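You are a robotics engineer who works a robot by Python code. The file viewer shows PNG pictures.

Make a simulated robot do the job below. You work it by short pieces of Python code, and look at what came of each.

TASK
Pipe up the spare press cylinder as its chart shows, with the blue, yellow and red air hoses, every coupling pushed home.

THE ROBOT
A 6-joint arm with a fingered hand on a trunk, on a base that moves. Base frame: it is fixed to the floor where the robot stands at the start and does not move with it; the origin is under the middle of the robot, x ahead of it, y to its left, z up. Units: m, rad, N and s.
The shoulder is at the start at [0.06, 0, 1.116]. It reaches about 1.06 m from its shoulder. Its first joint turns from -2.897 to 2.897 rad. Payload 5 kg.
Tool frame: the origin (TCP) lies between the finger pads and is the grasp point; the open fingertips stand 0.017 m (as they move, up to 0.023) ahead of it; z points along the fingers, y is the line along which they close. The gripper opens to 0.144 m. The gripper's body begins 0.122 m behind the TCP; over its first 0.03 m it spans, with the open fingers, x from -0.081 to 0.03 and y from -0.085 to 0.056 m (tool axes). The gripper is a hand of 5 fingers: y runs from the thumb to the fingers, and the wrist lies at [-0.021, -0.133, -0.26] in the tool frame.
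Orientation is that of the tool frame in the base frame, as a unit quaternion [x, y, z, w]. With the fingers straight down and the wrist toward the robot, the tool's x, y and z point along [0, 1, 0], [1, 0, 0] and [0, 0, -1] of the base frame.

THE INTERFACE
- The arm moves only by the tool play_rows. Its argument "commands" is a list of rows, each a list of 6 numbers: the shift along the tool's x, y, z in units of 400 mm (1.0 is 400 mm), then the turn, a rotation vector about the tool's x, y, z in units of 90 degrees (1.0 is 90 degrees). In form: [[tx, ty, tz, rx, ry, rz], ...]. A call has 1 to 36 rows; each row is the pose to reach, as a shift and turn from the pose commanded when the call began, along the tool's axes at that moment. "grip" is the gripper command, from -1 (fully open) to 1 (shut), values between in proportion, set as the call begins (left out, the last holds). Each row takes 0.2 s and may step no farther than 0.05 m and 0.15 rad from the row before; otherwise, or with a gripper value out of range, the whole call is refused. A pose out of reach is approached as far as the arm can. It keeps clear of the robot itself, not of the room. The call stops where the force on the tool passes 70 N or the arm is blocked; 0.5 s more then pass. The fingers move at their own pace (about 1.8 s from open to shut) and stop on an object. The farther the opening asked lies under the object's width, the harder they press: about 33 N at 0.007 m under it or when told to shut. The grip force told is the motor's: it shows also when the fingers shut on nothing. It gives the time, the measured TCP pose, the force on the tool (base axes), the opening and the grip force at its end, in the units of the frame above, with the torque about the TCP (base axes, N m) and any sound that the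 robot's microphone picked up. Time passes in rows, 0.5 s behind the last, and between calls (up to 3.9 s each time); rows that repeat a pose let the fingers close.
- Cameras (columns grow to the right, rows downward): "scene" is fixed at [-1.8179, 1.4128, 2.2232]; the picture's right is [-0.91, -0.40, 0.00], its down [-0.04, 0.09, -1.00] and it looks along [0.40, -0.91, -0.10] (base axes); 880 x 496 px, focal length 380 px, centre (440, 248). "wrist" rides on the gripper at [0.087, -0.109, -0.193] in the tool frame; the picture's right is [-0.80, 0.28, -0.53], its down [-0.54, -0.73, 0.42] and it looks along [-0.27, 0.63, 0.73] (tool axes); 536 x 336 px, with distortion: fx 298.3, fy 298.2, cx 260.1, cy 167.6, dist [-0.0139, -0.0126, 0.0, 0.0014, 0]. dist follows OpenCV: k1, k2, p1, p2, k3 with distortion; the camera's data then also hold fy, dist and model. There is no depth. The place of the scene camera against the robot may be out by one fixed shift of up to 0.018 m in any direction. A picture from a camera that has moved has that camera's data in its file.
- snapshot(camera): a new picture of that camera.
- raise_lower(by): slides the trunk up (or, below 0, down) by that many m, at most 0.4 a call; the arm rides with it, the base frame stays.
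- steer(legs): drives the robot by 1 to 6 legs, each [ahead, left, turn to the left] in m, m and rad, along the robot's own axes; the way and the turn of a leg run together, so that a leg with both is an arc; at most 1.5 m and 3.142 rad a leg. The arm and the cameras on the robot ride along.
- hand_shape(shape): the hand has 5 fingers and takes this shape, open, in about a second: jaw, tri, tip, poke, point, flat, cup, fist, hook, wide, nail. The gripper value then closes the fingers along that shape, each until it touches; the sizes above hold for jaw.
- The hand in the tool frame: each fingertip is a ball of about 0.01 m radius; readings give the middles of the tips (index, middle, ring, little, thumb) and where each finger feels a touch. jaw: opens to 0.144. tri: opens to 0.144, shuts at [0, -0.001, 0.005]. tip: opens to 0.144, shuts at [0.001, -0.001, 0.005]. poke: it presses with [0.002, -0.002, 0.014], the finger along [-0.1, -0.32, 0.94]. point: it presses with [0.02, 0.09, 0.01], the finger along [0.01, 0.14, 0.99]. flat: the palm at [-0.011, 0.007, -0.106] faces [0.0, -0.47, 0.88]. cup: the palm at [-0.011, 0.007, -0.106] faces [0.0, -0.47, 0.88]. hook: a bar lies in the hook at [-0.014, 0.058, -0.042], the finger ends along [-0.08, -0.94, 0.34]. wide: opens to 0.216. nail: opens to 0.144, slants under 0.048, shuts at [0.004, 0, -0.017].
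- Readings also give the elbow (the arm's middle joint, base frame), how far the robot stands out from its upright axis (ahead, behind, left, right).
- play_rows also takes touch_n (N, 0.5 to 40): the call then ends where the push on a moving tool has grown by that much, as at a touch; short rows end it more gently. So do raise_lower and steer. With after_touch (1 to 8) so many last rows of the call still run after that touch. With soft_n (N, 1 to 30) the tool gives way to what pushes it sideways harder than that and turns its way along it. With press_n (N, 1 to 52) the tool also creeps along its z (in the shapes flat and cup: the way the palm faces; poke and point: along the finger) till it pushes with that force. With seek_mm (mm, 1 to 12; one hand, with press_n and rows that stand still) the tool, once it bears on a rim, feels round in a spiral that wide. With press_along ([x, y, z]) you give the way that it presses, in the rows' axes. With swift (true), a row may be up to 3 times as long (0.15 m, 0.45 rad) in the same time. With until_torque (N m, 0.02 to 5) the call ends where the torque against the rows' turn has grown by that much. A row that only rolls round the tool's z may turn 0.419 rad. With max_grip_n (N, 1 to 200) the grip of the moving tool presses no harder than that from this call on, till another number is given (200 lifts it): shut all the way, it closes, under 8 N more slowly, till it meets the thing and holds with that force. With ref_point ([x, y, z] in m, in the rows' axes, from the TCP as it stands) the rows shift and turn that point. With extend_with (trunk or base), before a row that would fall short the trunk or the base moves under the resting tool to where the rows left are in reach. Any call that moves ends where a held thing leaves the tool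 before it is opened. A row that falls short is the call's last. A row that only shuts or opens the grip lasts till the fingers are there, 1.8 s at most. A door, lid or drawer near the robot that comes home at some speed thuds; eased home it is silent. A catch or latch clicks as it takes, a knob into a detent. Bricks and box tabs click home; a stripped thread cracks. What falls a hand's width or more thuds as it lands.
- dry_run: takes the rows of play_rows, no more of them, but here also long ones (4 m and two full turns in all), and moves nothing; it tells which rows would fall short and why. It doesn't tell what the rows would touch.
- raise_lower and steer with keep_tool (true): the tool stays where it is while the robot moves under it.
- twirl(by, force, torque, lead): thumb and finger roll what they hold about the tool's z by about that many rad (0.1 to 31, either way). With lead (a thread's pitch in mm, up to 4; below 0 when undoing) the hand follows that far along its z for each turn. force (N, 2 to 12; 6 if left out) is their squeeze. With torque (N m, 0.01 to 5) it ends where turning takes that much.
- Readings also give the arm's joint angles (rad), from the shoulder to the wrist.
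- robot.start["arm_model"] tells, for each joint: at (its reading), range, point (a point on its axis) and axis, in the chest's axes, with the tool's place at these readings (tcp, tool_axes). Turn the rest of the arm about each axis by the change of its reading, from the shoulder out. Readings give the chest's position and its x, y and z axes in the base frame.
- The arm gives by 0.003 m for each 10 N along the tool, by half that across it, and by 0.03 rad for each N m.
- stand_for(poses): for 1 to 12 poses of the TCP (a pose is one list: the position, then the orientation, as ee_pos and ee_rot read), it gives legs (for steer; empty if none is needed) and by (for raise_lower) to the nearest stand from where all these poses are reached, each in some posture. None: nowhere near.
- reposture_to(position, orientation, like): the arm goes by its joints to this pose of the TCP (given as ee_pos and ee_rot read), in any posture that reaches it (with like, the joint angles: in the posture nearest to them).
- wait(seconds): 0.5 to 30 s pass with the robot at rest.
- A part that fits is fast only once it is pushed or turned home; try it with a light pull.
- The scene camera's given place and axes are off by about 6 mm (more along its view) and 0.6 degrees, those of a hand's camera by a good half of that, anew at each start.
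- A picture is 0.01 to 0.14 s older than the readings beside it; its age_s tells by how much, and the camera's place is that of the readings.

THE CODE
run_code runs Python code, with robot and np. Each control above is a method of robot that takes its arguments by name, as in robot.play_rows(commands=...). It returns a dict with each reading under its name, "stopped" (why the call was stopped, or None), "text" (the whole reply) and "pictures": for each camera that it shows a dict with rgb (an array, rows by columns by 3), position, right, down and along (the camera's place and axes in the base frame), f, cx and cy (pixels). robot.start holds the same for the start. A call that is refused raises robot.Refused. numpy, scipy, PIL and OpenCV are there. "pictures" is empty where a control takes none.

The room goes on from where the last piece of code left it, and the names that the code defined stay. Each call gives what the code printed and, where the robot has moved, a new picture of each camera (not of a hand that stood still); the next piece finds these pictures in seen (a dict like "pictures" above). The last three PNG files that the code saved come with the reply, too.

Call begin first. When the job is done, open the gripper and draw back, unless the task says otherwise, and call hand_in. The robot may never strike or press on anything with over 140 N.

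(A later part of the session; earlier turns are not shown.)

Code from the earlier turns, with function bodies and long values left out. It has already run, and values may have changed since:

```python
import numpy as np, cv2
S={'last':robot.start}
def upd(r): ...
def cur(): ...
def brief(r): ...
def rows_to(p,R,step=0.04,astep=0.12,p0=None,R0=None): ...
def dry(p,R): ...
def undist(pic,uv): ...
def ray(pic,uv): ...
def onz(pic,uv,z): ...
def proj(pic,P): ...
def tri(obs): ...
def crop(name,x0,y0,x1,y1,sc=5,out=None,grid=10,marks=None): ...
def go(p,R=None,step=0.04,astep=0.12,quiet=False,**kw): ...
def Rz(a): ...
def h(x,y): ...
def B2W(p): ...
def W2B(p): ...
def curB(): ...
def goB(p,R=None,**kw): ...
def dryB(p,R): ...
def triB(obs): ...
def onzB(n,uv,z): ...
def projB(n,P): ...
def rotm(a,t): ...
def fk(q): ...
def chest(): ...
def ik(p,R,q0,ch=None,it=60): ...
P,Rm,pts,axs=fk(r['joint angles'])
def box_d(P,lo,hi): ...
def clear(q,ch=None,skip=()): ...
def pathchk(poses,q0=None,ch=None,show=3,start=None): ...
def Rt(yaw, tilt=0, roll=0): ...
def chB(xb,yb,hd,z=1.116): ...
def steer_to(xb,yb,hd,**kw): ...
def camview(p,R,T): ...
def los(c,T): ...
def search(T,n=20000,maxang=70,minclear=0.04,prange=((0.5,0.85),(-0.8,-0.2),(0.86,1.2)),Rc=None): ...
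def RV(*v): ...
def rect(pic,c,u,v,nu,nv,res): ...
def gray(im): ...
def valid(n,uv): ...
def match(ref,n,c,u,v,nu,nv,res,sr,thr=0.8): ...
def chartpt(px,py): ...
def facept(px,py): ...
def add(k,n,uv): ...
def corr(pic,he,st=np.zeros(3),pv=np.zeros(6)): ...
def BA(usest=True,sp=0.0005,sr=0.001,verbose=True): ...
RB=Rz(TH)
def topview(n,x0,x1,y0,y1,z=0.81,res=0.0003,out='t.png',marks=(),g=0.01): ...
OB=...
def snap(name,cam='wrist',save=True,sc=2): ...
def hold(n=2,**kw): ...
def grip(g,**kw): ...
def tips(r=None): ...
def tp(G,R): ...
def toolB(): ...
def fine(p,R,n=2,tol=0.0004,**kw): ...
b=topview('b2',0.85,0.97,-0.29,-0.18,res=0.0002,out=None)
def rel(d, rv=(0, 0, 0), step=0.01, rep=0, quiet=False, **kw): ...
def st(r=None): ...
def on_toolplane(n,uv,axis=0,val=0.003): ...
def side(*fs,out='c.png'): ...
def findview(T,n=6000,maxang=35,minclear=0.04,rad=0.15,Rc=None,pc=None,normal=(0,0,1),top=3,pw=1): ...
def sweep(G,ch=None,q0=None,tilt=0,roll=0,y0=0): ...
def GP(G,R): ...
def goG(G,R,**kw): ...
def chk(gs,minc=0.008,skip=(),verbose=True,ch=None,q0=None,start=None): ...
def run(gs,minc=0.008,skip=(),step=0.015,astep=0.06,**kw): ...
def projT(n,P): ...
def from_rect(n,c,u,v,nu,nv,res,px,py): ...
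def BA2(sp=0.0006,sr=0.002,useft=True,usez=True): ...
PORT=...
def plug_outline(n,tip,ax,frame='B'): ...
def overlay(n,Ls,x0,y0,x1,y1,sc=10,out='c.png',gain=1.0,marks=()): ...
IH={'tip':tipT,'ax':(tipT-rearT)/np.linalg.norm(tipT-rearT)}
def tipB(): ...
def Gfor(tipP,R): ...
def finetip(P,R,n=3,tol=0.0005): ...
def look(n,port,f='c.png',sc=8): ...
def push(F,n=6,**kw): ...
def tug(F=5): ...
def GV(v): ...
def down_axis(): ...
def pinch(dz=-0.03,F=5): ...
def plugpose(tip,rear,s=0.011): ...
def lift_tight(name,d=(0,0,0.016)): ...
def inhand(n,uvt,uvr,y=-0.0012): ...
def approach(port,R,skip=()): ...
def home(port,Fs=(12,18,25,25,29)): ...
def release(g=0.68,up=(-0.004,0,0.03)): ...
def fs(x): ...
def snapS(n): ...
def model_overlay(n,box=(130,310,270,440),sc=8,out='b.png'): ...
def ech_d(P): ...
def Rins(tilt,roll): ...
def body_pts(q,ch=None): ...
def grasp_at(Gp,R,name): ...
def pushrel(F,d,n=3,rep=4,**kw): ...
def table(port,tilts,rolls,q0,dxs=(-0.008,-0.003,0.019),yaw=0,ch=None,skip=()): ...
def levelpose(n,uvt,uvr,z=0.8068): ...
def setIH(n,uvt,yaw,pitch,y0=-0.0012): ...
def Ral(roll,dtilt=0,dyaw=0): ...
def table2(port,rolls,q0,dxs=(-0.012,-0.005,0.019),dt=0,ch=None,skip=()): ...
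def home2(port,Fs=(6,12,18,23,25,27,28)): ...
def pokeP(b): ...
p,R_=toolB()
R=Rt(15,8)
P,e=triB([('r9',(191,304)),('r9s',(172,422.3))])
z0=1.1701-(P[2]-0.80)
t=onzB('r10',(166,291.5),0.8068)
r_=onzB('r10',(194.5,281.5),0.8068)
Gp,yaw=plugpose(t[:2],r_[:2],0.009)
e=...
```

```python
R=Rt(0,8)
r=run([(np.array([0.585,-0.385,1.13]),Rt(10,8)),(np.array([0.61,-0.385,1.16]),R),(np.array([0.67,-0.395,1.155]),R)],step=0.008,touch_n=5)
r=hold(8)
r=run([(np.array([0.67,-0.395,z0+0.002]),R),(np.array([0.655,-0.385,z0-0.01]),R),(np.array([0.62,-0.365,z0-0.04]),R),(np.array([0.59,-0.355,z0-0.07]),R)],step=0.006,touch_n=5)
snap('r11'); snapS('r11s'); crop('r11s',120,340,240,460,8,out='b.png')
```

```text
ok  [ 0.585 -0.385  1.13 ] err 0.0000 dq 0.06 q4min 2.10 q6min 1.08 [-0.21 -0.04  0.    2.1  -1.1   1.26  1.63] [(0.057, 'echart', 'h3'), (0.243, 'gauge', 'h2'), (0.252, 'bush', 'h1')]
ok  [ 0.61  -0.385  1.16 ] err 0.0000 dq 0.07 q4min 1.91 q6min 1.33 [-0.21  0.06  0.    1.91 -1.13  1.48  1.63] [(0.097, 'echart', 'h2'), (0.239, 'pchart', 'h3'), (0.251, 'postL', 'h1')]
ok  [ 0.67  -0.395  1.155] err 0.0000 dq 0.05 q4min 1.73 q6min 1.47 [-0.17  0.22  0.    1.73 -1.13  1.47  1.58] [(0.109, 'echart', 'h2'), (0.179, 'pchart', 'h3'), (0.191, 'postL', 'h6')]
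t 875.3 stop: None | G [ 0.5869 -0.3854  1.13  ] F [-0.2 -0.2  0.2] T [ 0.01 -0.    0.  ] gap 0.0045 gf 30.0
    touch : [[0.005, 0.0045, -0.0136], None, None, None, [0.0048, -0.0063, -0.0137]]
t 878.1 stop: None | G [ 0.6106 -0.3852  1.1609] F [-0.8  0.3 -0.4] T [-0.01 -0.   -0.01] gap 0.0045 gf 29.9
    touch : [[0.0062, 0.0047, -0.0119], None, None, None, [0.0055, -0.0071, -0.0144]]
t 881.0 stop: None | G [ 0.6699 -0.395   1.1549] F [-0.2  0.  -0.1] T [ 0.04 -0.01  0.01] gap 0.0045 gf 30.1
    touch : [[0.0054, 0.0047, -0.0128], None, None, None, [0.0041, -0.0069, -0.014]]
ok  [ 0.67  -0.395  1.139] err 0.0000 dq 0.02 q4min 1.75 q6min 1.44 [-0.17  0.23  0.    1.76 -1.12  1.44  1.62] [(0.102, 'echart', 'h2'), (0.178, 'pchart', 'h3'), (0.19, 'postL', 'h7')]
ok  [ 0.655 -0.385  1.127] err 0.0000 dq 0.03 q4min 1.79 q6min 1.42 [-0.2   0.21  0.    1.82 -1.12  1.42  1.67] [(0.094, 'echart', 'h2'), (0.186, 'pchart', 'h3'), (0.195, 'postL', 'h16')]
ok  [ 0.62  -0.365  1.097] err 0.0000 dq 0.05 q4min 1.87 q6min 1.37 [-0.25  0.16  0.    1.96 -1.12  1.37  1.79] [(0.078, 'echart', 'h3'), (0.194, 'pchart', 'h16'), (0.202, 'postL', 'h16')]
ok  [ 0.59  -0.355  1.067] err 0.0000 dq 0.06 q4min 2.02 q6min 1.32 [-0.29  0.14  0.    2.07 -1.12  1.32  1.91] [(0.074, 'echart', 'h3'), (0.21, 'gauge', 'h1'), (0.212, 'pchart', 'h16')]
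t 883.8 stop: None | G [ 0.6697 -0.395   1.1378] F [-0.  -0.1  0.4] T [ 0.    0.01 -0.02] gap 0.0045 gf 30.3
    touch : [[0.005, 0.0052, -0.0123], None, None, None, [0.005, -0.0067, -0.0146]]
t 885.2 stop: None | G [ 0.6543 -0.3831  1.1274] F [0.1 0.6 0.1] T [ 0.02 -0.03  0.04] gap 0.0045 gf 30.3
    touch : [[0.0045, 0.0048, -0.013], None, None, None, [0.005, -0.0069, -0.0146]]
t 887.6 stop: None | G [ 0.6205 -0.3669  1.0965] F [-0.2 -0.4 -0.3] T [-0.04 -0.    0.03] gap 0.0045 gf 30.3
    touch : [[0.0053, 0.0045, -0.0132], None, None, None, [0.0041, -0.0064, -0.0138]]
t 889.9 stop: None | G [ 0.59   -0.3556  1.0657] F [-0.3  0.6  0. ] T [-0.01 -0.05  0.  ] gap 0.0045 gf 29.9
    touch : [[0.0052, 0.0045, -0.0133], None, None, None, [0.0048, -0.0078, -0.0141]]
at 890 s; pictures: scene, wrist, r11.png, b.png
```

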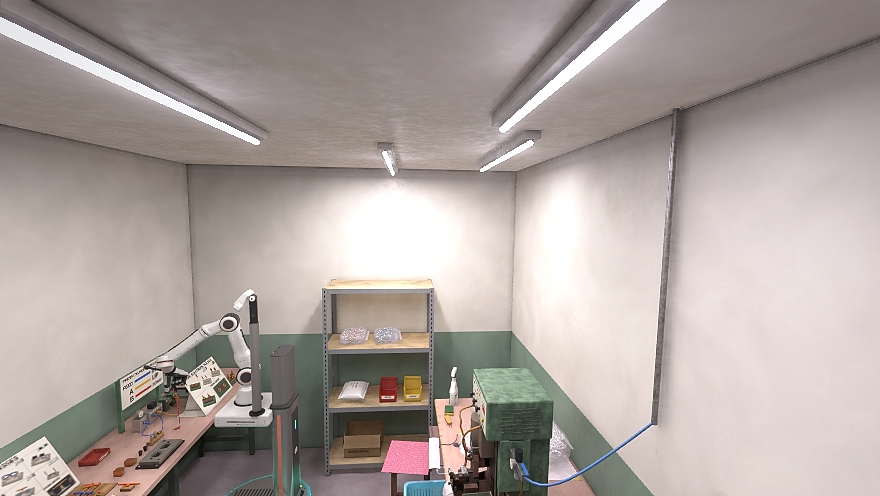

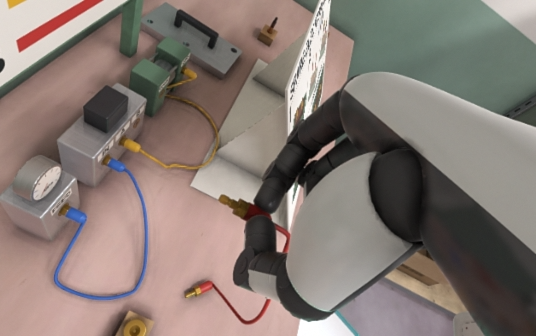

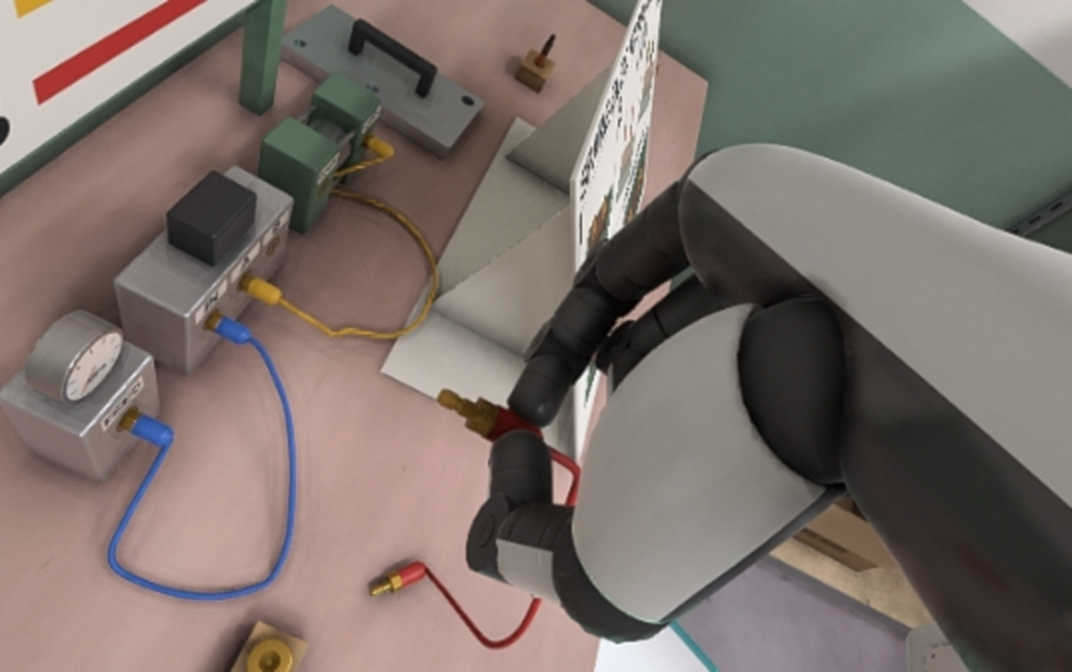

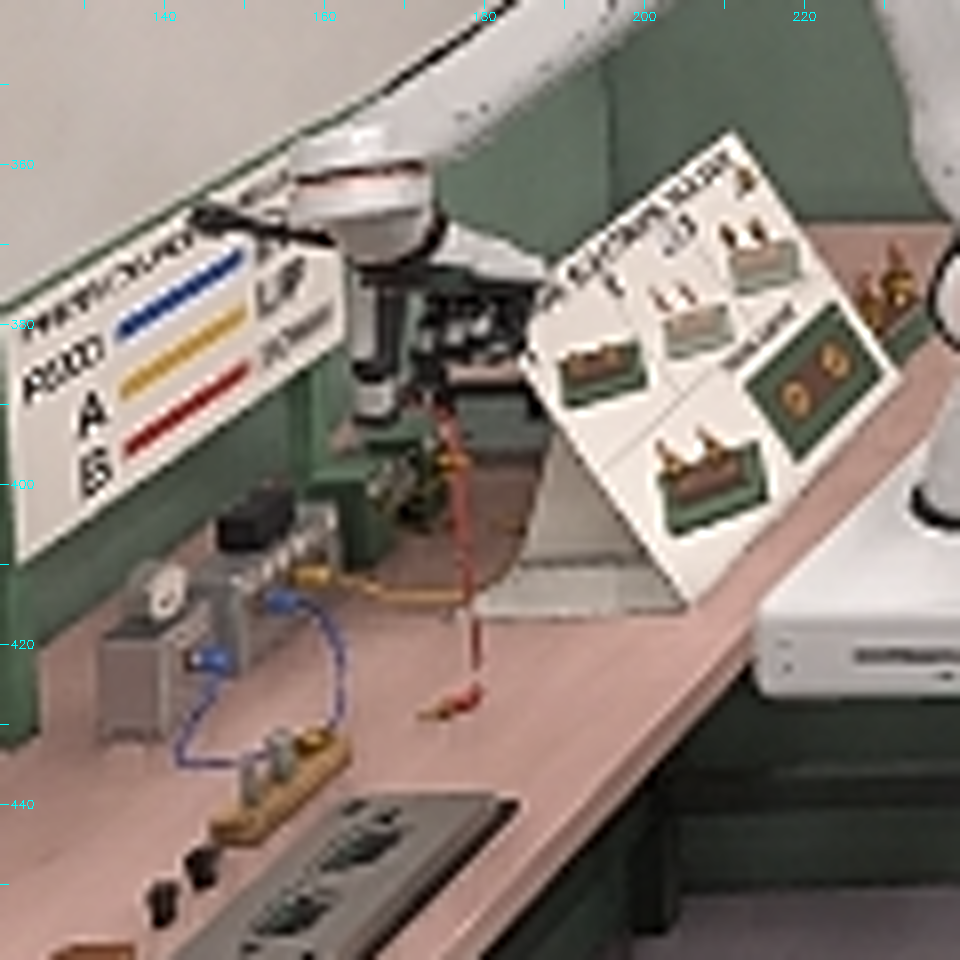

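```python
t=onzB('r11',(185.5,296),0.8068);r_=onzB('r11',(212,283),0.8068);print(t,r_,plugpose(t[:2],r_[:2],0.009))
r=run([(np.array([0.59,-0.39,0.99]),Rt(0,8)),(np.array([0.65,-0.40,0.95]),Rt(0,8))],step=0.01,touch_n=5)
snap('r12',save=False); snapS('r12s'); crop('r12s',120,340,240,460,6,out='a.png')
r=run([(np.array([0.71,-0.44,0.925]),Rt(0,8,5)),(np.array([0.726,-0.51,0.90]),Rt(0,8,15)),(np.array([0.724,-0.528,0.878]),Rt(0,8,20))],step=0.01,touch_n=5)
snap('r13'); snapS('r13s'); crop('r13s',120,340,240,460,6,out='b.png');side('a.png','b.png',out='d.png');tips()
overlay('r6_d',[],212,184,284,236,12,out='a.png',gain=1.8)
overlay('r13',[],212,184,284,236,12,out='b.png',gain=1.8);side('a.png','b.png')
```

```text
[ 0.5836 -0.3419  0.8068] [ 0.5558 -0.3726  0.8068] (array([ 0.5614, -0.3664,  0.    ]), np.float64(47.81004496596237))
ok  [ 0.59 -0.39  0.99] err 0.0000 dq 0.05 q4min 2.09 q6min 1.10 [-0.21  0.26  0.    2.15 -1.16  1.1   2.09] [(0.034, 'echart', 'h3'), (0.16, 'bush', 'h1'), (0.164, 'studs', 'h6')]
ok  [ 0.65 -0.4   0.95] err 0.0000 dq 0.05 q4min 1.97 q6min 1.06 [-0.17  0.46  0.    1.97 -1.17  1.06  2.11] [(0.033, 'echart', 'h4'), (0.115, 'pFEED', 'h1'), (0.117, 'gauge', 'h1')]
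t 893.6 stop: None | G [ 0.591  -0.392   0.9903] F [-0.6  0.6  0.5] T [0.01 0.02 0.02] gap 0.0045 gf 30.1
    touch : [[0.0047, 0.005, -0.0136], None, None, None, [0.0054, -0.0075, -0.0141]]
t 897.5 stop: None | G [ 0.6511 -0.3966  0.9504] F [-0.   0.4  0.4] T [-0.   -0.04  0.  ] gap 0.0045 gf 29.9
    touch : [[0.0056, 0.0053, -0.0133], None, None, None, [0.0045, -0.0069, -0.0146]]
ok  [ 0.71  -0.44   0.925] err 0.0000 dq 0.04 q4min 1.77 q6min 0.96 [-0.04  0.6   0.    1.77 -1.06  0.96  1.96] [(0.041, 'echart', 'h11'), (0.054, 'sol', 'h2'), (0.057, 'gauge', 'h6')]
ok  [ 0.726 -0.51   0.9  ] err 0.0000 dq 0.09 q4min 1.67 q6min 0.79 [ 0.16  0.68  0.    1.67 -0.79  0.79  1.67] [(0.015, 'echart', 'h13'), (0.031, 'valve', 'h2'), (0.033, 'cyl', 'h3')]
ok  [ 0.724 -0.528  0.878] err 0.0000 dq 0.08 q4min 1.64 q6min 0.73 [ 0.23  0.73  0.    1.64 -0.63  0.73  1.52] [(0.012, 'echart', 'wrist2'), (0.022, 'pA', 'h1'), (0.03, 'cyl', 'h3')]
t 900.9 stop: None | G [ 0.7093 -0.4411  0.9247] F [-0.1  0.2  0.8] T [0.01 0.   0.03] gap 0.0045 gf 29.7
    touch : [[0.0051, 0.0056, -0.0135], None, None, None, [0.0055, -0.0069, -0.0143]]
t 904.3 stop: None | G [ 0.7255 -0.5095  0.9022] F [ 0.   0.2 -0.1] T [-0.    0.04 -0.01] gap 0.0045 gf 30.0
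    touch : [[0.0048, 0.005, -0.0134], None, None, None, [0.0052, -0.0073, -0.0137]]
t 906.0 stop: None | G [ 0.7238 -0.5277  0.8749] F [ 0.3  0.1 -0.5] T [-0.01  0.02 -0.01] gap 0.0045 gf 30.1
    touch : [[0.0048, 0.004, -0.0126], None, None, None, [0.0054, -0.0074, -0.0139]]
gap 0.0045 gf 30.1 index [ 0.006   0.0115 -0.0165] thumb [ 0.0048 -0.0137 -0.017 ] mid [ 0.0054 -0.0011 -0.0168] {'touch': [[0.0048, 0.004, -0.0126], None, None, None, [0.0054, -0.0074, -0.0139]]}
at 906 s; pictures: scene, wrist, r13.png, d.png, c.png
```

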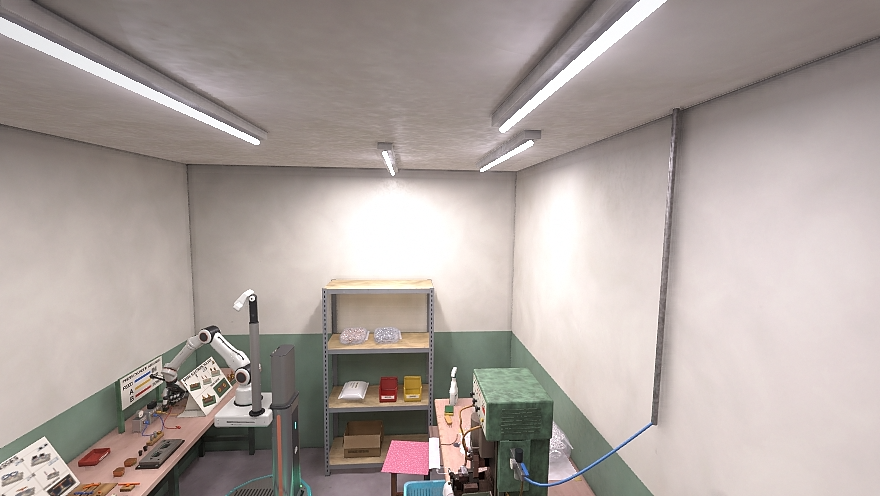

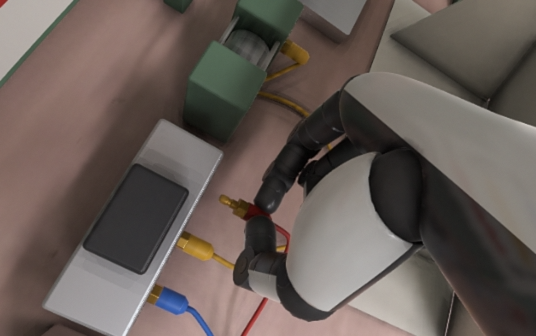

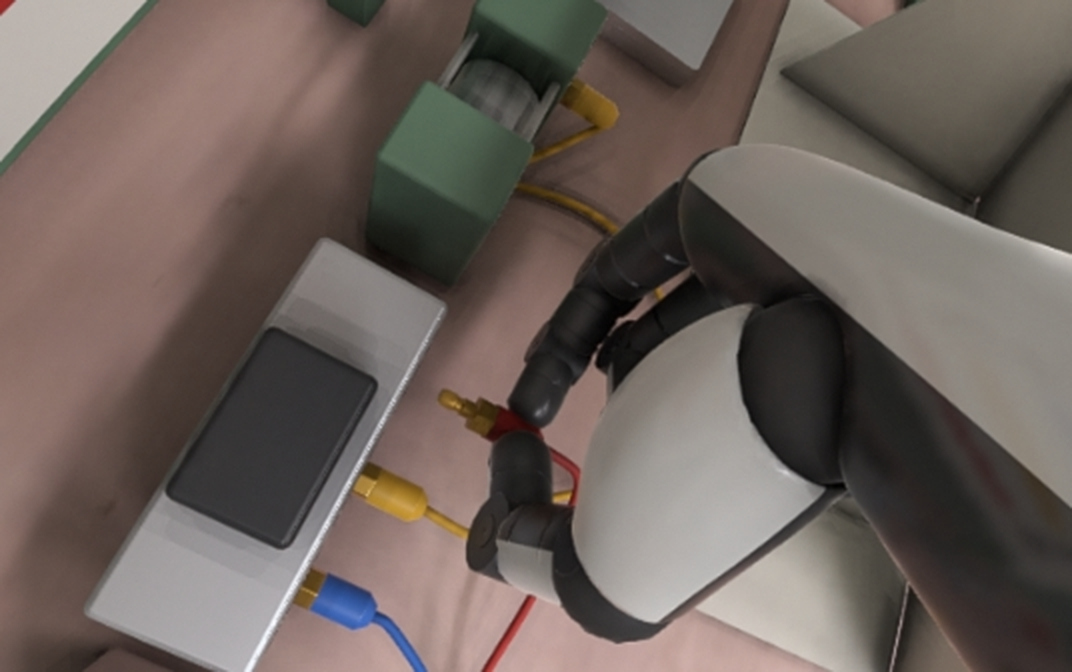

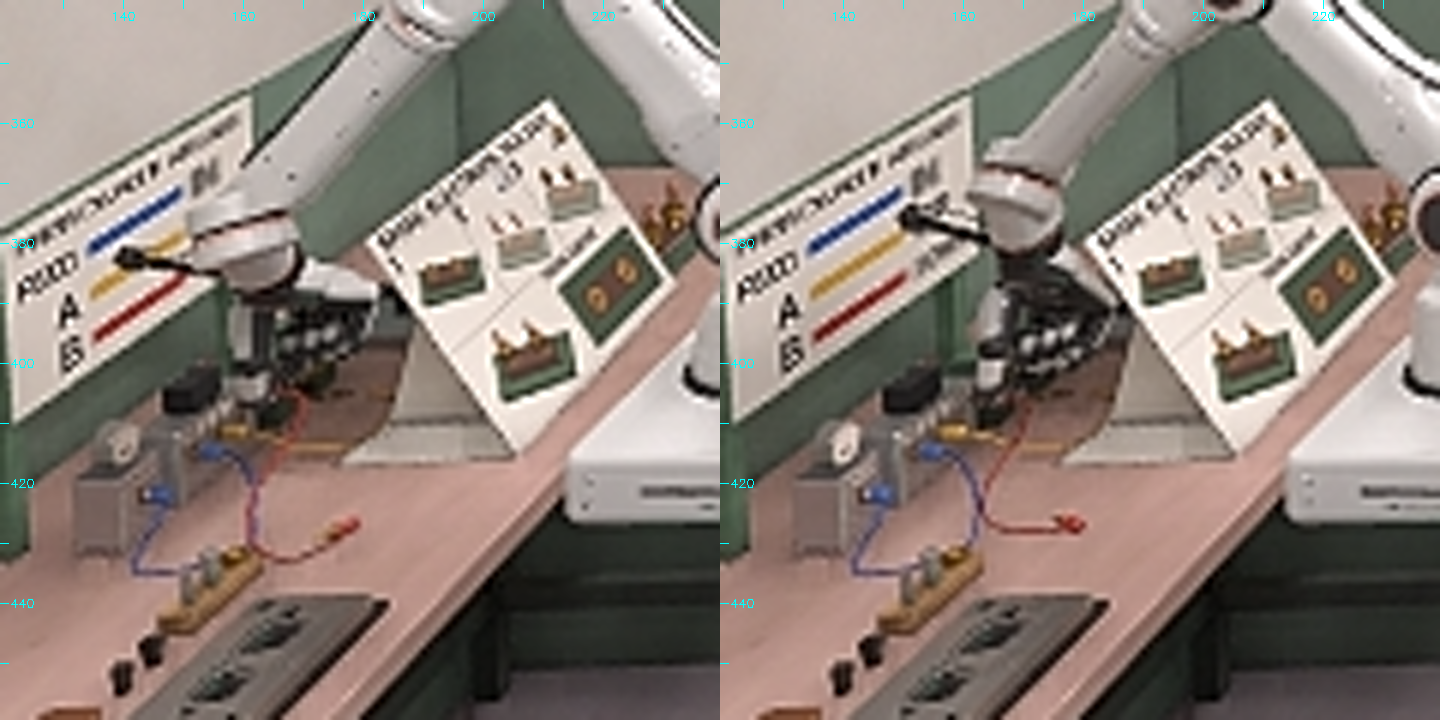

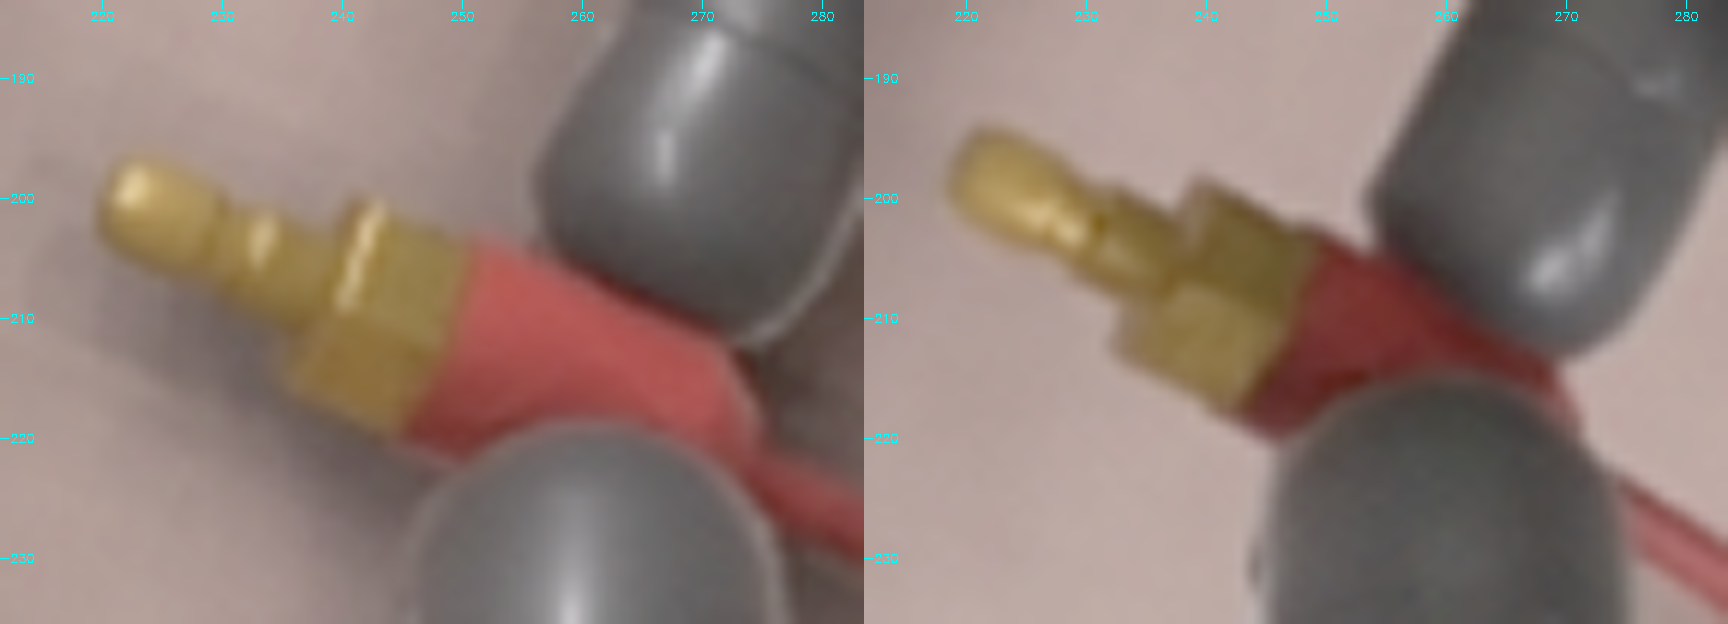

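```python
fs=[]
for i,(yw,pt) in enumerate([(-3,6.5),(-1,10),(0.8,13.5)]):
    setIH('r13',(219.2,197.3),yw,pt,y0=-0.0011)
    overlay('r13',plug_outline('r13',IH['tip'],IH['ax'],'T'),214,188,278,232,10,out='o%d.png'%i,gain=1.8);fs.append('o%d.png'%i)
side(*fs)
t,a=levelpose('r6_d',(220.3,199.5),(274,223.7));overlay('r6_d',plug_outline('r6_d',t,a,'T'),214,188,278,232,10,out='a.png',gain=1.8)
```

```text
tip [ 0.0388 -0.0028 -0.0086] at pinch [ 0.0045 -0.001  -0.0125]
tip [ 0.0383 -0.0017 -0.0067] at pinch [ 0.0045 -0.0011 -0.0127]
tip [ 0.0379 -0.0006 -0.005 ] at pinch [ 0.0045 -0.0011 -0.013 ]
tip [ 0.0373 -0.0037 -0.0083] rear [-0.0064 -0.0006 -0.0144] len 0.0442 pitch 7.9 yaw -4.1
at 906 s; pictures: c.png, a.png
```

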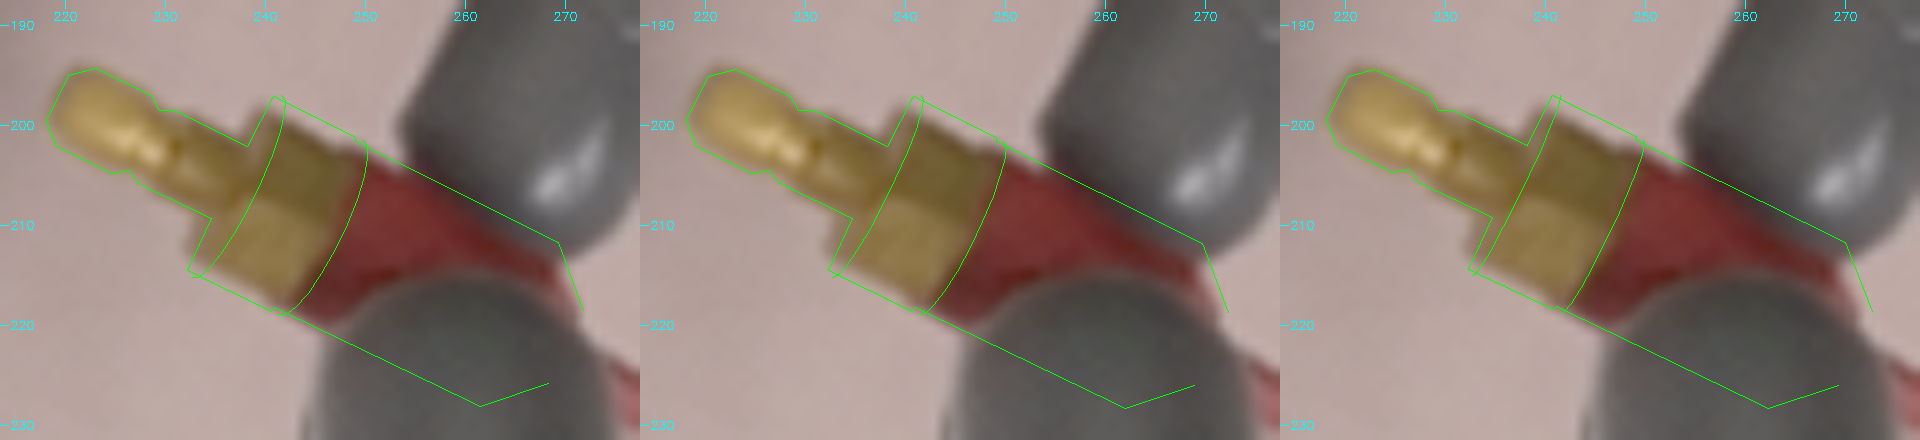

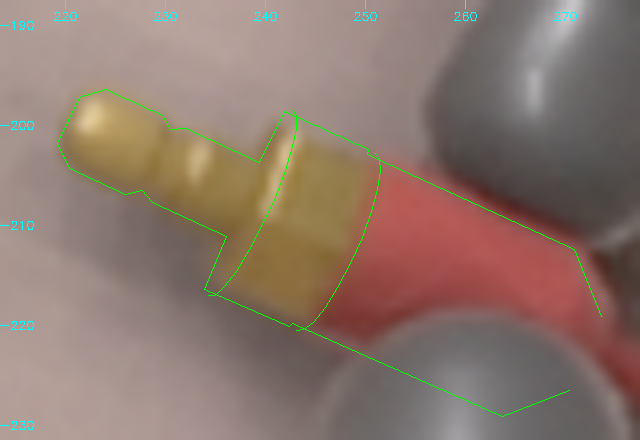

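```python
setIH('r13',(219.2,197.3),-1.5,9.2,y0=-0.0011)
RBp=Ral(20)
table2('B',(20,),np.array(S['last']['joint angles']),dxs=(-0.016,-0.007,0.018))
P=PORT['B']
run([(Gfor(P+[-0.011,0,0.003],RBp),RBp),(Gfor(P+[-0.007,0,0],RBp),RBp)],step=0.006,minc=0.004)
finetip(P+[-0.006,0,0],RBp)
look('r14','B','a.png')
r=rel((0.016,0,0),step=0.0015,touch_n=2.5)
look('r15','B','b.png');side('a.png','b.png')
```

```text
tip [ 0.0385 -0.002  -0.0072] at pinch [ 0.0045 -0.0011 -0.0127]
20 | 0:echart/wrist2 13:pA/h5 35:bench/h2 | 8:pA/h5 9:echart/wrist2 29:cyl/h4 | 4:cyl/h3 6:pA/h5 7:valve/h6 e0.000 [ 0.22  0.83  0.    1.52 -0.64  0.75  1.56]
ok  [ 0.723 -0.529  0.857] err 0.0000 dq 0.04 q4min 1.63 q6min 0.69 [ 0.23  0.77  0.    1.64 -0.65  0.69  1.6 ] [(0.006, 'echart', 'wrist2'), (0.011, 'pA', 'h1'), (0.032, 'cyl', 'h3')]
ok  [ 0.727 -0.529  0.854] err 0.0000 dq 0.01 q4min 1.62 q6min 0.69 [ 0.23  0.78  0.    1.62 -0.65  0.7   1.6 ] [(0.007, 'echart', 'wrist2'), (0.008, 'pA', 'h5'), (0.029, 'cyl', 'h4')]
t 907.0 stop: None | G [ 0.7221 -0.5282  0.8576] F [ 0.1 -0.4 -0.2] T [ 0.03 -0.03  0.04] gap 0.0045 gf 30.4
    touch : [[0.0051, 0.0045, -0.0132], None, None, None, [0.0048, -0.006, -0.0132]]
t 907.7 stop: None | G [ 0.7284 -0.5312  0.8537] F [-0.3  0.1  0.7] T [-0.01 -0.04 -0.01] gap 0.0045 gf 30.0
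    touch : [[0.0056, 0.0055, -0.0132], None, None, None, [0.0047, -0.0069, -0.0137]]
tip [ 0.7623 -0.5286  0.85  ] err mm [-2.3 -0.7 -0. ] axis [ 1.    -0.006 -0.002]
tip-port mm [-8.3 -0.7 -0. ]
t 912.1 stop: stopped in row 9: the force on the tool changed by as much as was asked; the commanded pose now lies on the row's line, as far along as the tool got | G [ 0.7386 -0.53    0.8532] F [0.  0.9 0. ] T [0.   0.   0.05] gap 0.0044 gf 30.0
    touch : [[0.0051, 0.0048, -0.0134], None, None, None, [0.0061, -0.0063, -0.0132]]
    stopped in row 9 : the force on the tool changed by as much as was asked; the commanded pose now lies on the row's line, as far along as the tool got
tip-port mm [ 3.5 -0.9 -1.4]
at 912 s; pictures: scene, wrist, c.png
```

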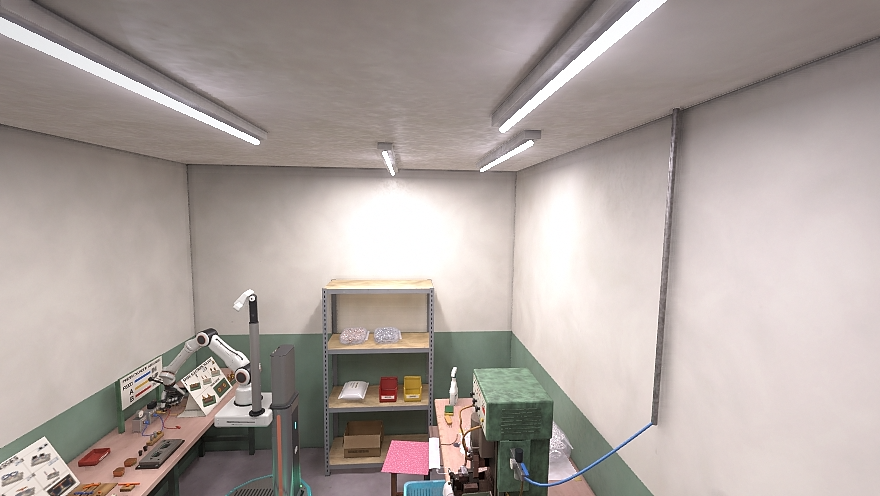

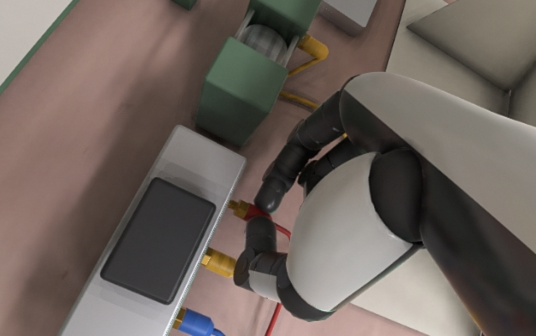

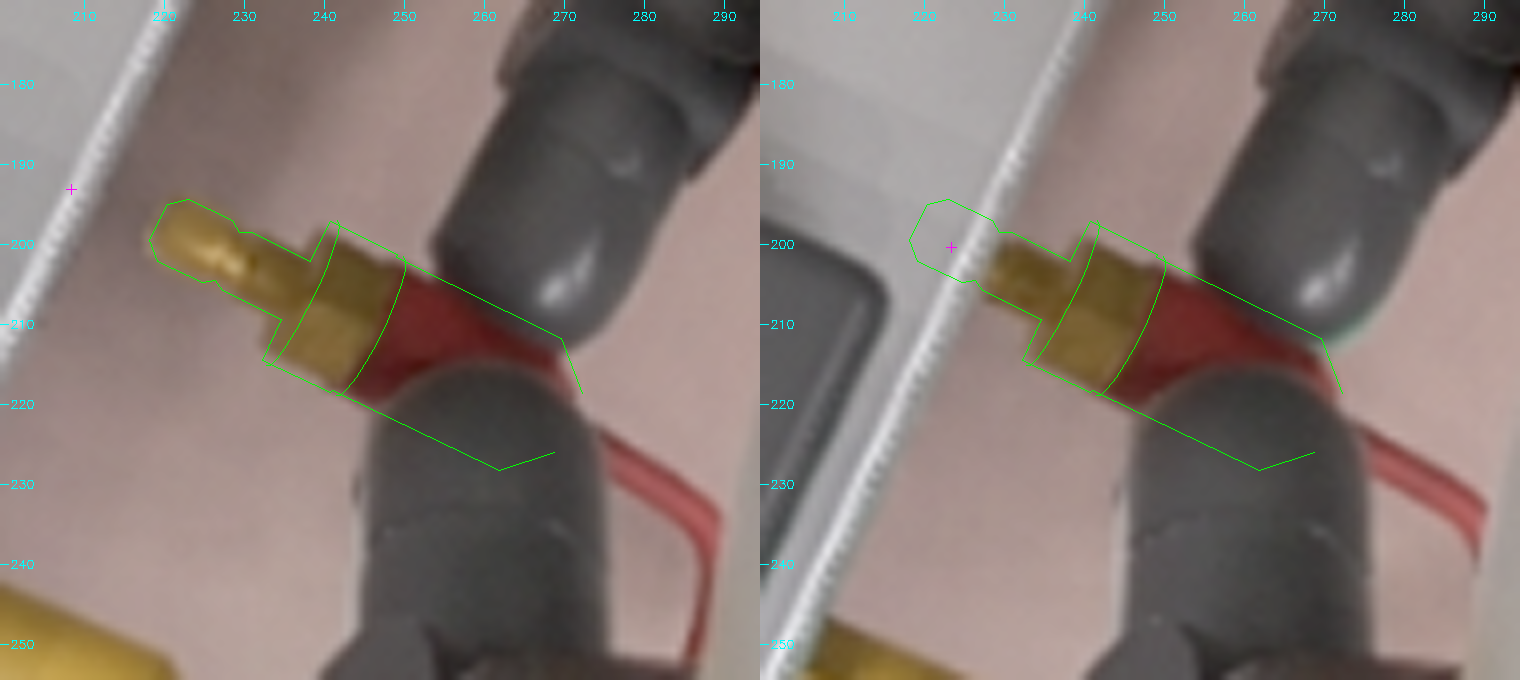

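```python
r=rel((0,0.0005,0.0005),rep=1,quiet=True)
r=home2('B',(6,12,18,23,25,27,28,29))
look('r16','B','c.png')
```

```text
6 F [-4.1  0.4 -0.6] depth mm [ 6.7 -0.2 -2.4] gap 0.0044 [[0.0055, 0.0047, -0.0131], None, None, None, [0.0053, -0.007, -0.0132]] None None
12 F [-8.6 -0.   1. ] depth mm [ 9.2 -1.3 -2.2] gap 0.0046 [[0.0043, 0.0041, -0.0115], None, None, None, [0.0049, -0.0067, -0.0129]] None None
18 F [-15.7  -0.4   2.4] depth mm [12.7 -1.7 -1.5] gap 0.0045 [[0.003, 0.0047, -0.0116], None, None, None, [0.0034, -0.0074, -0.0124]] None None
23 F [-20.   -1.1   2.7] depth mm [15.3 -2.1 -0.4] gap 0.0044 [[0.0028, 0.0052, -0.0122], None, None, None, [0.0013, -0.006, -0.0126]] None None
25 F [-20.3  -1.5   2.6] depth mm [20.6 -2.3  0.8] gap 0.0046 [[0.0031, 0.0047, -0.0117], None, None, None, [-0.0005, -0.0058, -0.0134]] snap None
tip-port mm [20.6 -2.3  0.8]
at 921 s; pictures: scene, wrist, c.png
```

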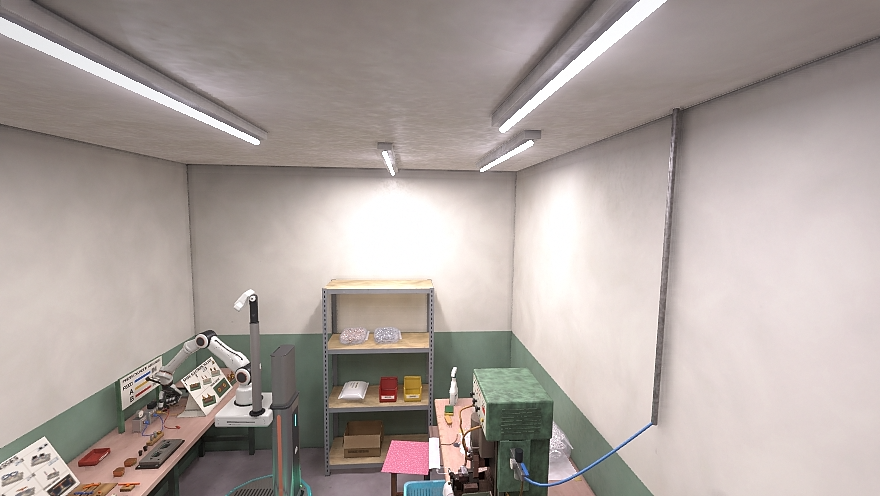

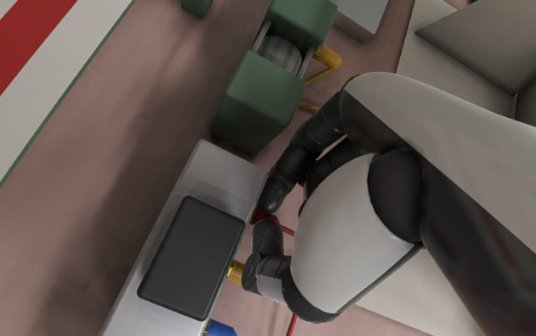

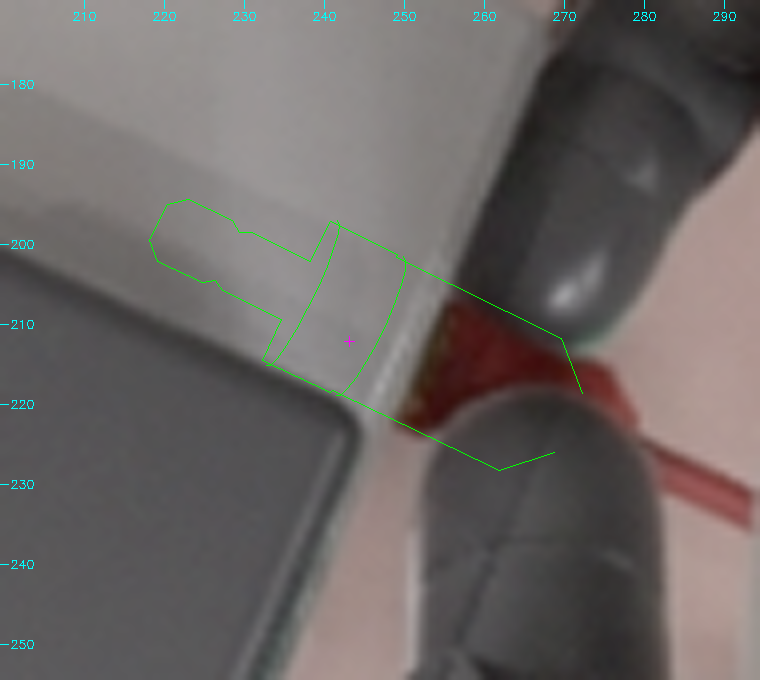

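```python
tug(5)
release(g=0.8,up=(-0.008,0,0.03))
OB['pB']=([0.743,-0.535,0.842],[0.772,-0.521,0.858])
r=run([(np.array([0.728,-0.49,0.93]),Rt(0,8,12)),(np.array([0.68,-0.40,0.96]),Rt(0,8,0)),(np.array([0.56,-0.37,0.93]),Rt(5,8,0))],step=0.012,minc=0.006,touch_n=5)
snap('r17');topview('r17',0.52,0.72,-0.50,-0.28,z=0.8068,res=0.00025,out='a.png',g=0.01)
```

```text
Fx -14.5 G [ 0.7548 -0.5307  0.8545] None None
Fx -7.8 G [ 0.754  -0.5295  0.8541] None None
Fx -2.4 G [ 0.7537 -0.5301  0.8544] None None
Fx 1.9 G [ 0.7527 -0.5304  0.8555] None None
Fx 5.6 G [ 0.7525 -0.5303  0.8558] None None
gap 0.015 gf 0.0 index [ 0.0042  0.0185 -0.016 ] thumb [ 0.0033 -0.0183 -0.0185] mid [ 0.0037  0.0001 -0.0173] {}
t 928.5 stop: None | G [ 0.744  -0.5284  0.8852] F [ 0.3 -0.4  0.4] T [-0.01 -0.03 -0.04] gap 0.0149 gf 0.1
ok  [ 0.728 -0.49   0.93 ] err 0.0000 dq 0.08 q4min 1.61 q6min 0.81 [ 0.1   0.63  0.    1.68 -0.86  0.88  1.71] [(0.012, 'echart', 'h13'), (0.02, 'valve', 'h2'), (0.022, 'cyl', 'h3')]
ok  [ 0.68 -0.4   0.96] err 0.0000 dq 0.07 q4min 1.72 q6min 0.90 [-0.16  0.5   0.    1.86 -1.16  1.1   2.03] [(0.019, 'echart', 'h13'), (0.045, 'sol', 'h2'), (0.053, 'valve', 'h2')]
ok  [ 0.56 -0.37  0.93] err 0.0000 dq 0.06 q4min 1.92 q6min 0.95 [-0.27  0.32  0.    2.28 -1.25  0.95  2.32] [(0.048, 'echart', 'h4'), (0.103, 'gauge', 'h1'), (0.108, 'bush', 'h1')]
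t 931.2 stop: None | G [ 0.7278 -0.4905  0.9289] F [ 0.6 -0.6  0. ] T [ 0.02 -0.03 -0.01] gap 0.0149 gf 0.1
t 936.0 stop: None | G [ 0.6816 -0.3996  0.9609] F [-0.  -0.9  0. ] T [-0.02  0.05  0.02] gap 0.0149 gf 0.1
t 941.7 stop: None | G [ 0.5597 -0.3705  0.9307] F [-0.1 -0.5  0. ] T [ 0.03 -0.04  0.03] gap 0.0149 gf 0.1
at 942 s; pictures: scene, wrist, r17.png, a.png
```

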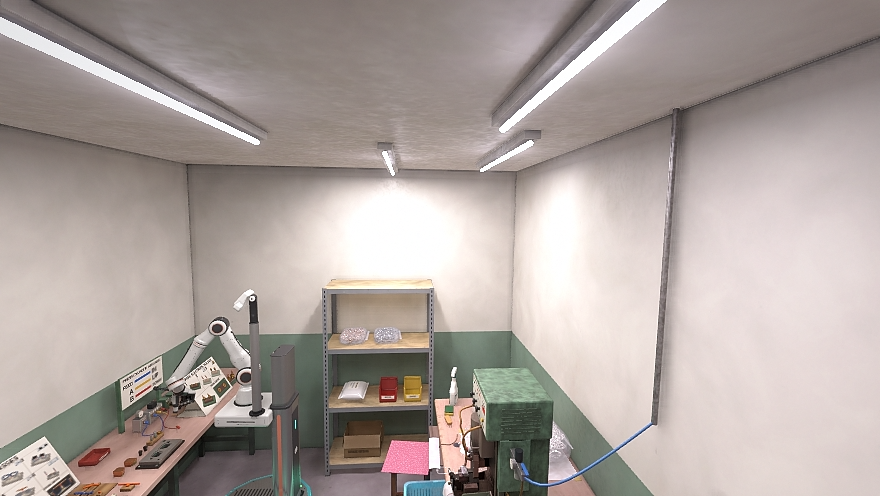

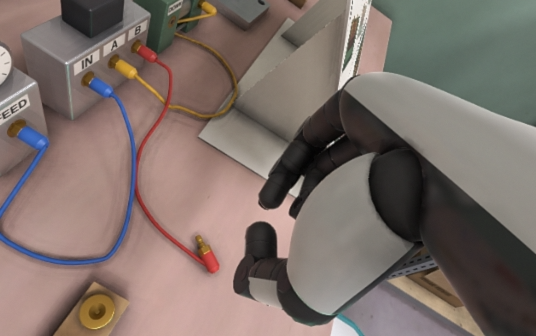

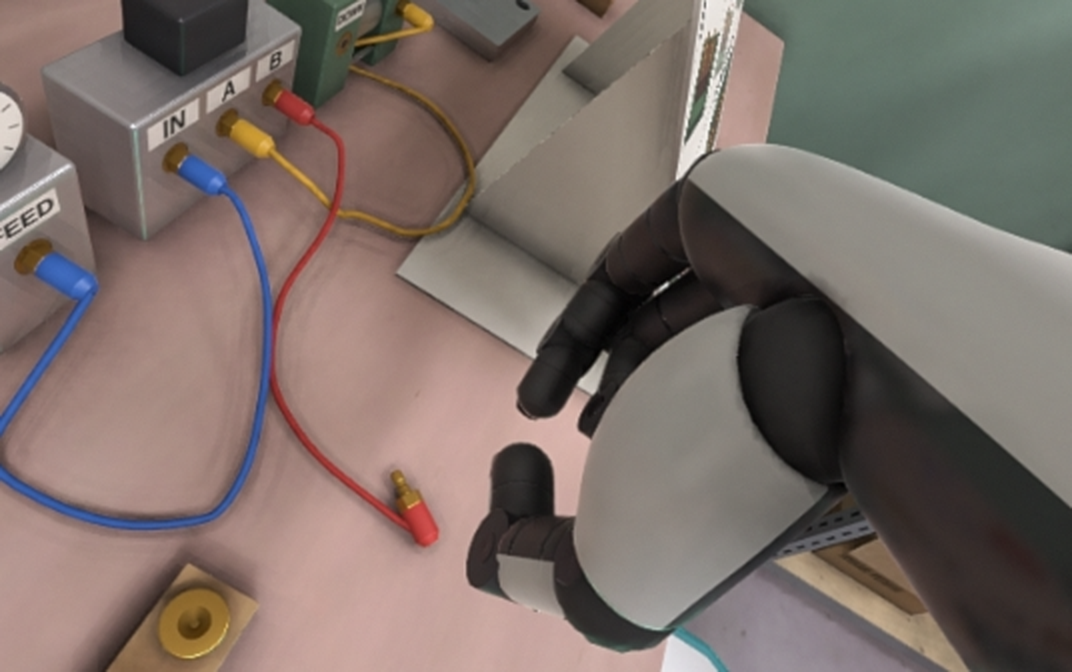

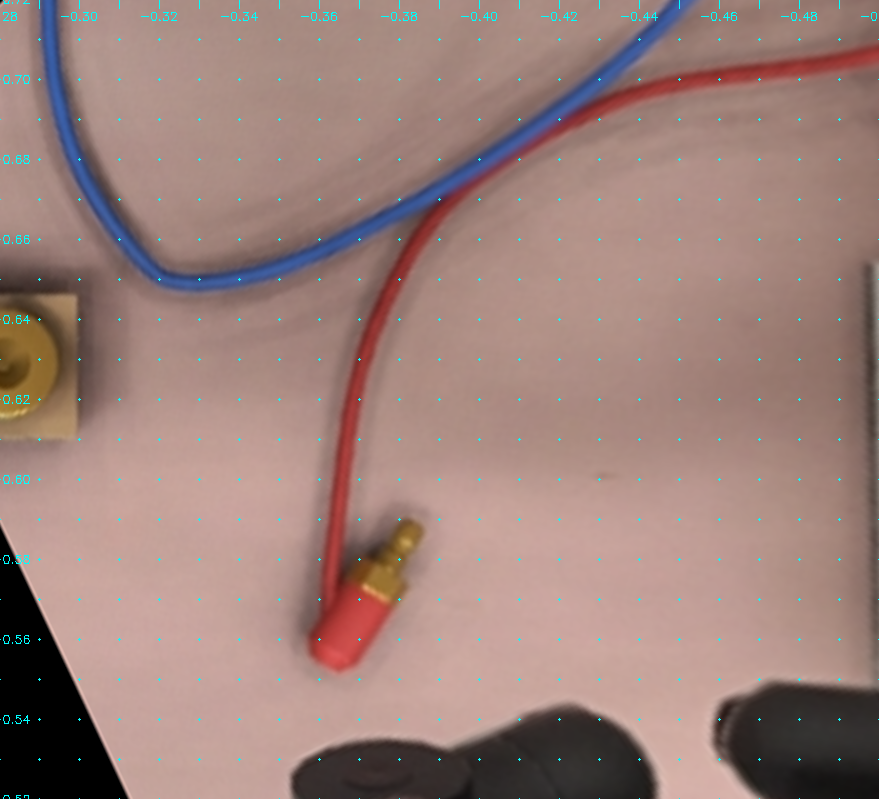

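```python
q=np.array(S['last']['joint angles'])
for yw in range(0,-135,-5):
    R_=Rt(yw,8);q,e=ik(B2W(tp(np.array([0.552,-0.37,0.812]),R_)),RB*R_,q)
    if yw%15==0 or yw<-100:print(yw,q.round(2),'%.4f'%e,clear(q,None,('bench',))[:3])
```

```text
0 [-0.28  0.65  0.    2.2  -1.39  0.84  2.7 ] 0.0000 [(0.045, 'wood', 'h6'), (0.055, 'bush', 'h6'), (0.064, 'echart', 'h4')]
-15 [-0.28  0.7   0.    2.08 -1.16  0.97  2.64] 0.0000 [(0.034, 'wood', 'h6'), (0.043, 'bush', 'h6'), (0.058, 'studs', 'h7')]
-30 [-0.26  0.75  0.    1.97 -0.99  1.11  2.62] 0.0000 [(0.026, 'wood', 'h6'), (0.033, 'bush', 'h7'), (0.049, 'studs', 'h7')]
-45 [-0.23  0.8   0.    1.85 -0.86  1.24  2.64] 0.0000 [(0.025, 'wood', 'h6'), (0.026, 'bush', 'h7'), (0.047, 'studs', 'h7')]
-60 [-0.18  0.85  0.    1.75 -0.75  1.37  2.68] 0.0000 [(0.026, 'bush', 'h7'), (0.03, 'wood', 'h6'), (0.052, 'studs', 'h7')]
-75 [-0.13  0.89  0.    1.66 -0.65  1.46  2.74] 0.0000 [(0.032, 'bush', 'h7'), (0.041, 'wood', 'h6'), (0.062, 'studs', 'h7')]
-90 [-0.07  0.92  0.    1.59 -0.54  1.53  2.83] 0.0000 [(0.043, 'bush', 'h7'), (0.052, 'wood', 'h7'), (0.059, 'studs', 'h13')]
-105 [-0.01  0.94  0.    1.54 -0.43  1.57  2.94] 0.0000 [(0.047, 'bush', 'h11'), (0.047, 'echart', 'h17'), (0.049, 'studs', 'h11')]
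-110 [ 0.01  0.94  0.    1.54 -0.39  1.57  2.98] 0.0000 [(0.036, 'echart', 'h17'), (0.043, 'bush', 'h11'), (0.046, 'studs', 'h11')]
-115 [ 0.03  0.95  0.    1.53 -0.34  1.57  3.  ] 0.0071 [(0.027, 'echart', 'h17'), (0.041, 'bush', 'h11'), (0.045, 'studs', 'h11')]
-120 [ 0.05  0.95  0.    1.53 -0.3   1.56  3.  ] 0.0207 [(0.02, 'echart', 'h17'), (0.04, 'bush', 'h11'), (0.042, 'wood', 'h10')]
-125 [ 0.07  0.94  0.    1.53 -0.25  1.55  3.  ] 0.0346 [(0.014, 'echart', 'h17'), (0.038, 'bush', 'h10'), (0.039, 'wood', 'h10')]
-130 [ 0.09  0.94  0.    1.54 -0.21  1.53  3.  ] 0.0489 [(0.008, 'echart', 'h17'), (0.034, 'bush', 'h10'), (0.036, 'wood', 'h10')]
at 942 s; pictures: none, as the robot has not moved
```

```python
r=upd(robot.hand_shape(shape='poke'));r=hold(5)
R=Rt(-10,0);ball=np.array([0.0035,0.0016,0.0043]);print(r['fingertips'][0])
r=goB(pokeP([0.609,-0.3825,0.85]),R,step=0.012);fine(pokeP([0.609,-0.3825,0.826]),R,n=2)
r=rel((0,0,-0.018),step=0.003,touch_n=2);p,R_=toolB();b=p+R_.apply(ball);print('ball',b)
r=rel((0,0,0.002),rep=1);p,R_=toolB();b=p+R_.apply(ball);print('ball',b)
snap('r18',save=False)
T=np.array([0.5535,-0.362])
pts=[np.array([0.597,-0.378])]+[T+0.037*np.array([np.cos(a),np.sin(a)]) for a in np.radians([-28,-42,-56,-70,-82])]
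p0,R0=curB();prev=b[:2].copy();rows=[]
for P in pts:
    n=int(np.ceil(np.linalg.norm(P-prev)/0.003))
    for i in range(1,n+1):
        d=np.r_[prev+(P-prev)*i/n-b[:2],0];rows.append(list(np.r_[R0.inv().apply(d)/0.4,0,0,0]))
    prev=P
print(len(rows))
r=upd(robot.play_rows(commands=rows,touch_n=3));st(r)
snap('r19',save=False)
crop('r18',180,160,310,290,5,out='a.png');crop('r19',180,160,310,290,5,out='b.png');side('a.png','b.png')
```

```text
[0.0045, -0.0011, 0.0045]
t 946.5 stop None pos [0.7145, -0.0471, 0.8536] rot [0.987, 0.159, 0.001, 0.0] F [0.6, 0.5, -0.5] T [0.02, 0.05, -0.03] gap 0.0001 gf 0.0 q [-0.211, 0.653, 0.0, 1.885, -1.058, 1.169, 2.136]
    joints allow a turn about the tool's z of : [2.094, -1.396]
Traceback (most recent call last):
  File "code163", line 3, in <module>
    r=goB(pokeP([0.609,-0.3825,0.85]),R,step=0.012);fine(pokeP([0.609,-0.3825,0.826]),R,n=2)
                                                    ~~~~^^^^^^^^^^^^^^^^^^^^^^^^^^^^^^^^^^^^
  File "code24", line 11, in fine
    assert np.linalg.norm(d)<0.02 and np.linalg.norm(rv)<0.1,(d,rv)
           ^^^^^^^^^^^^^^^^^^^^^^^^^^^^^^^^^^^^^^^^^^^^^^^^^
AssertionError: (array([0.0002, 0.0004, 0.024 ]), array([-0.0014,  0.0002,  0.0003]))
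at 946 s; pictures: scene, wrist
```

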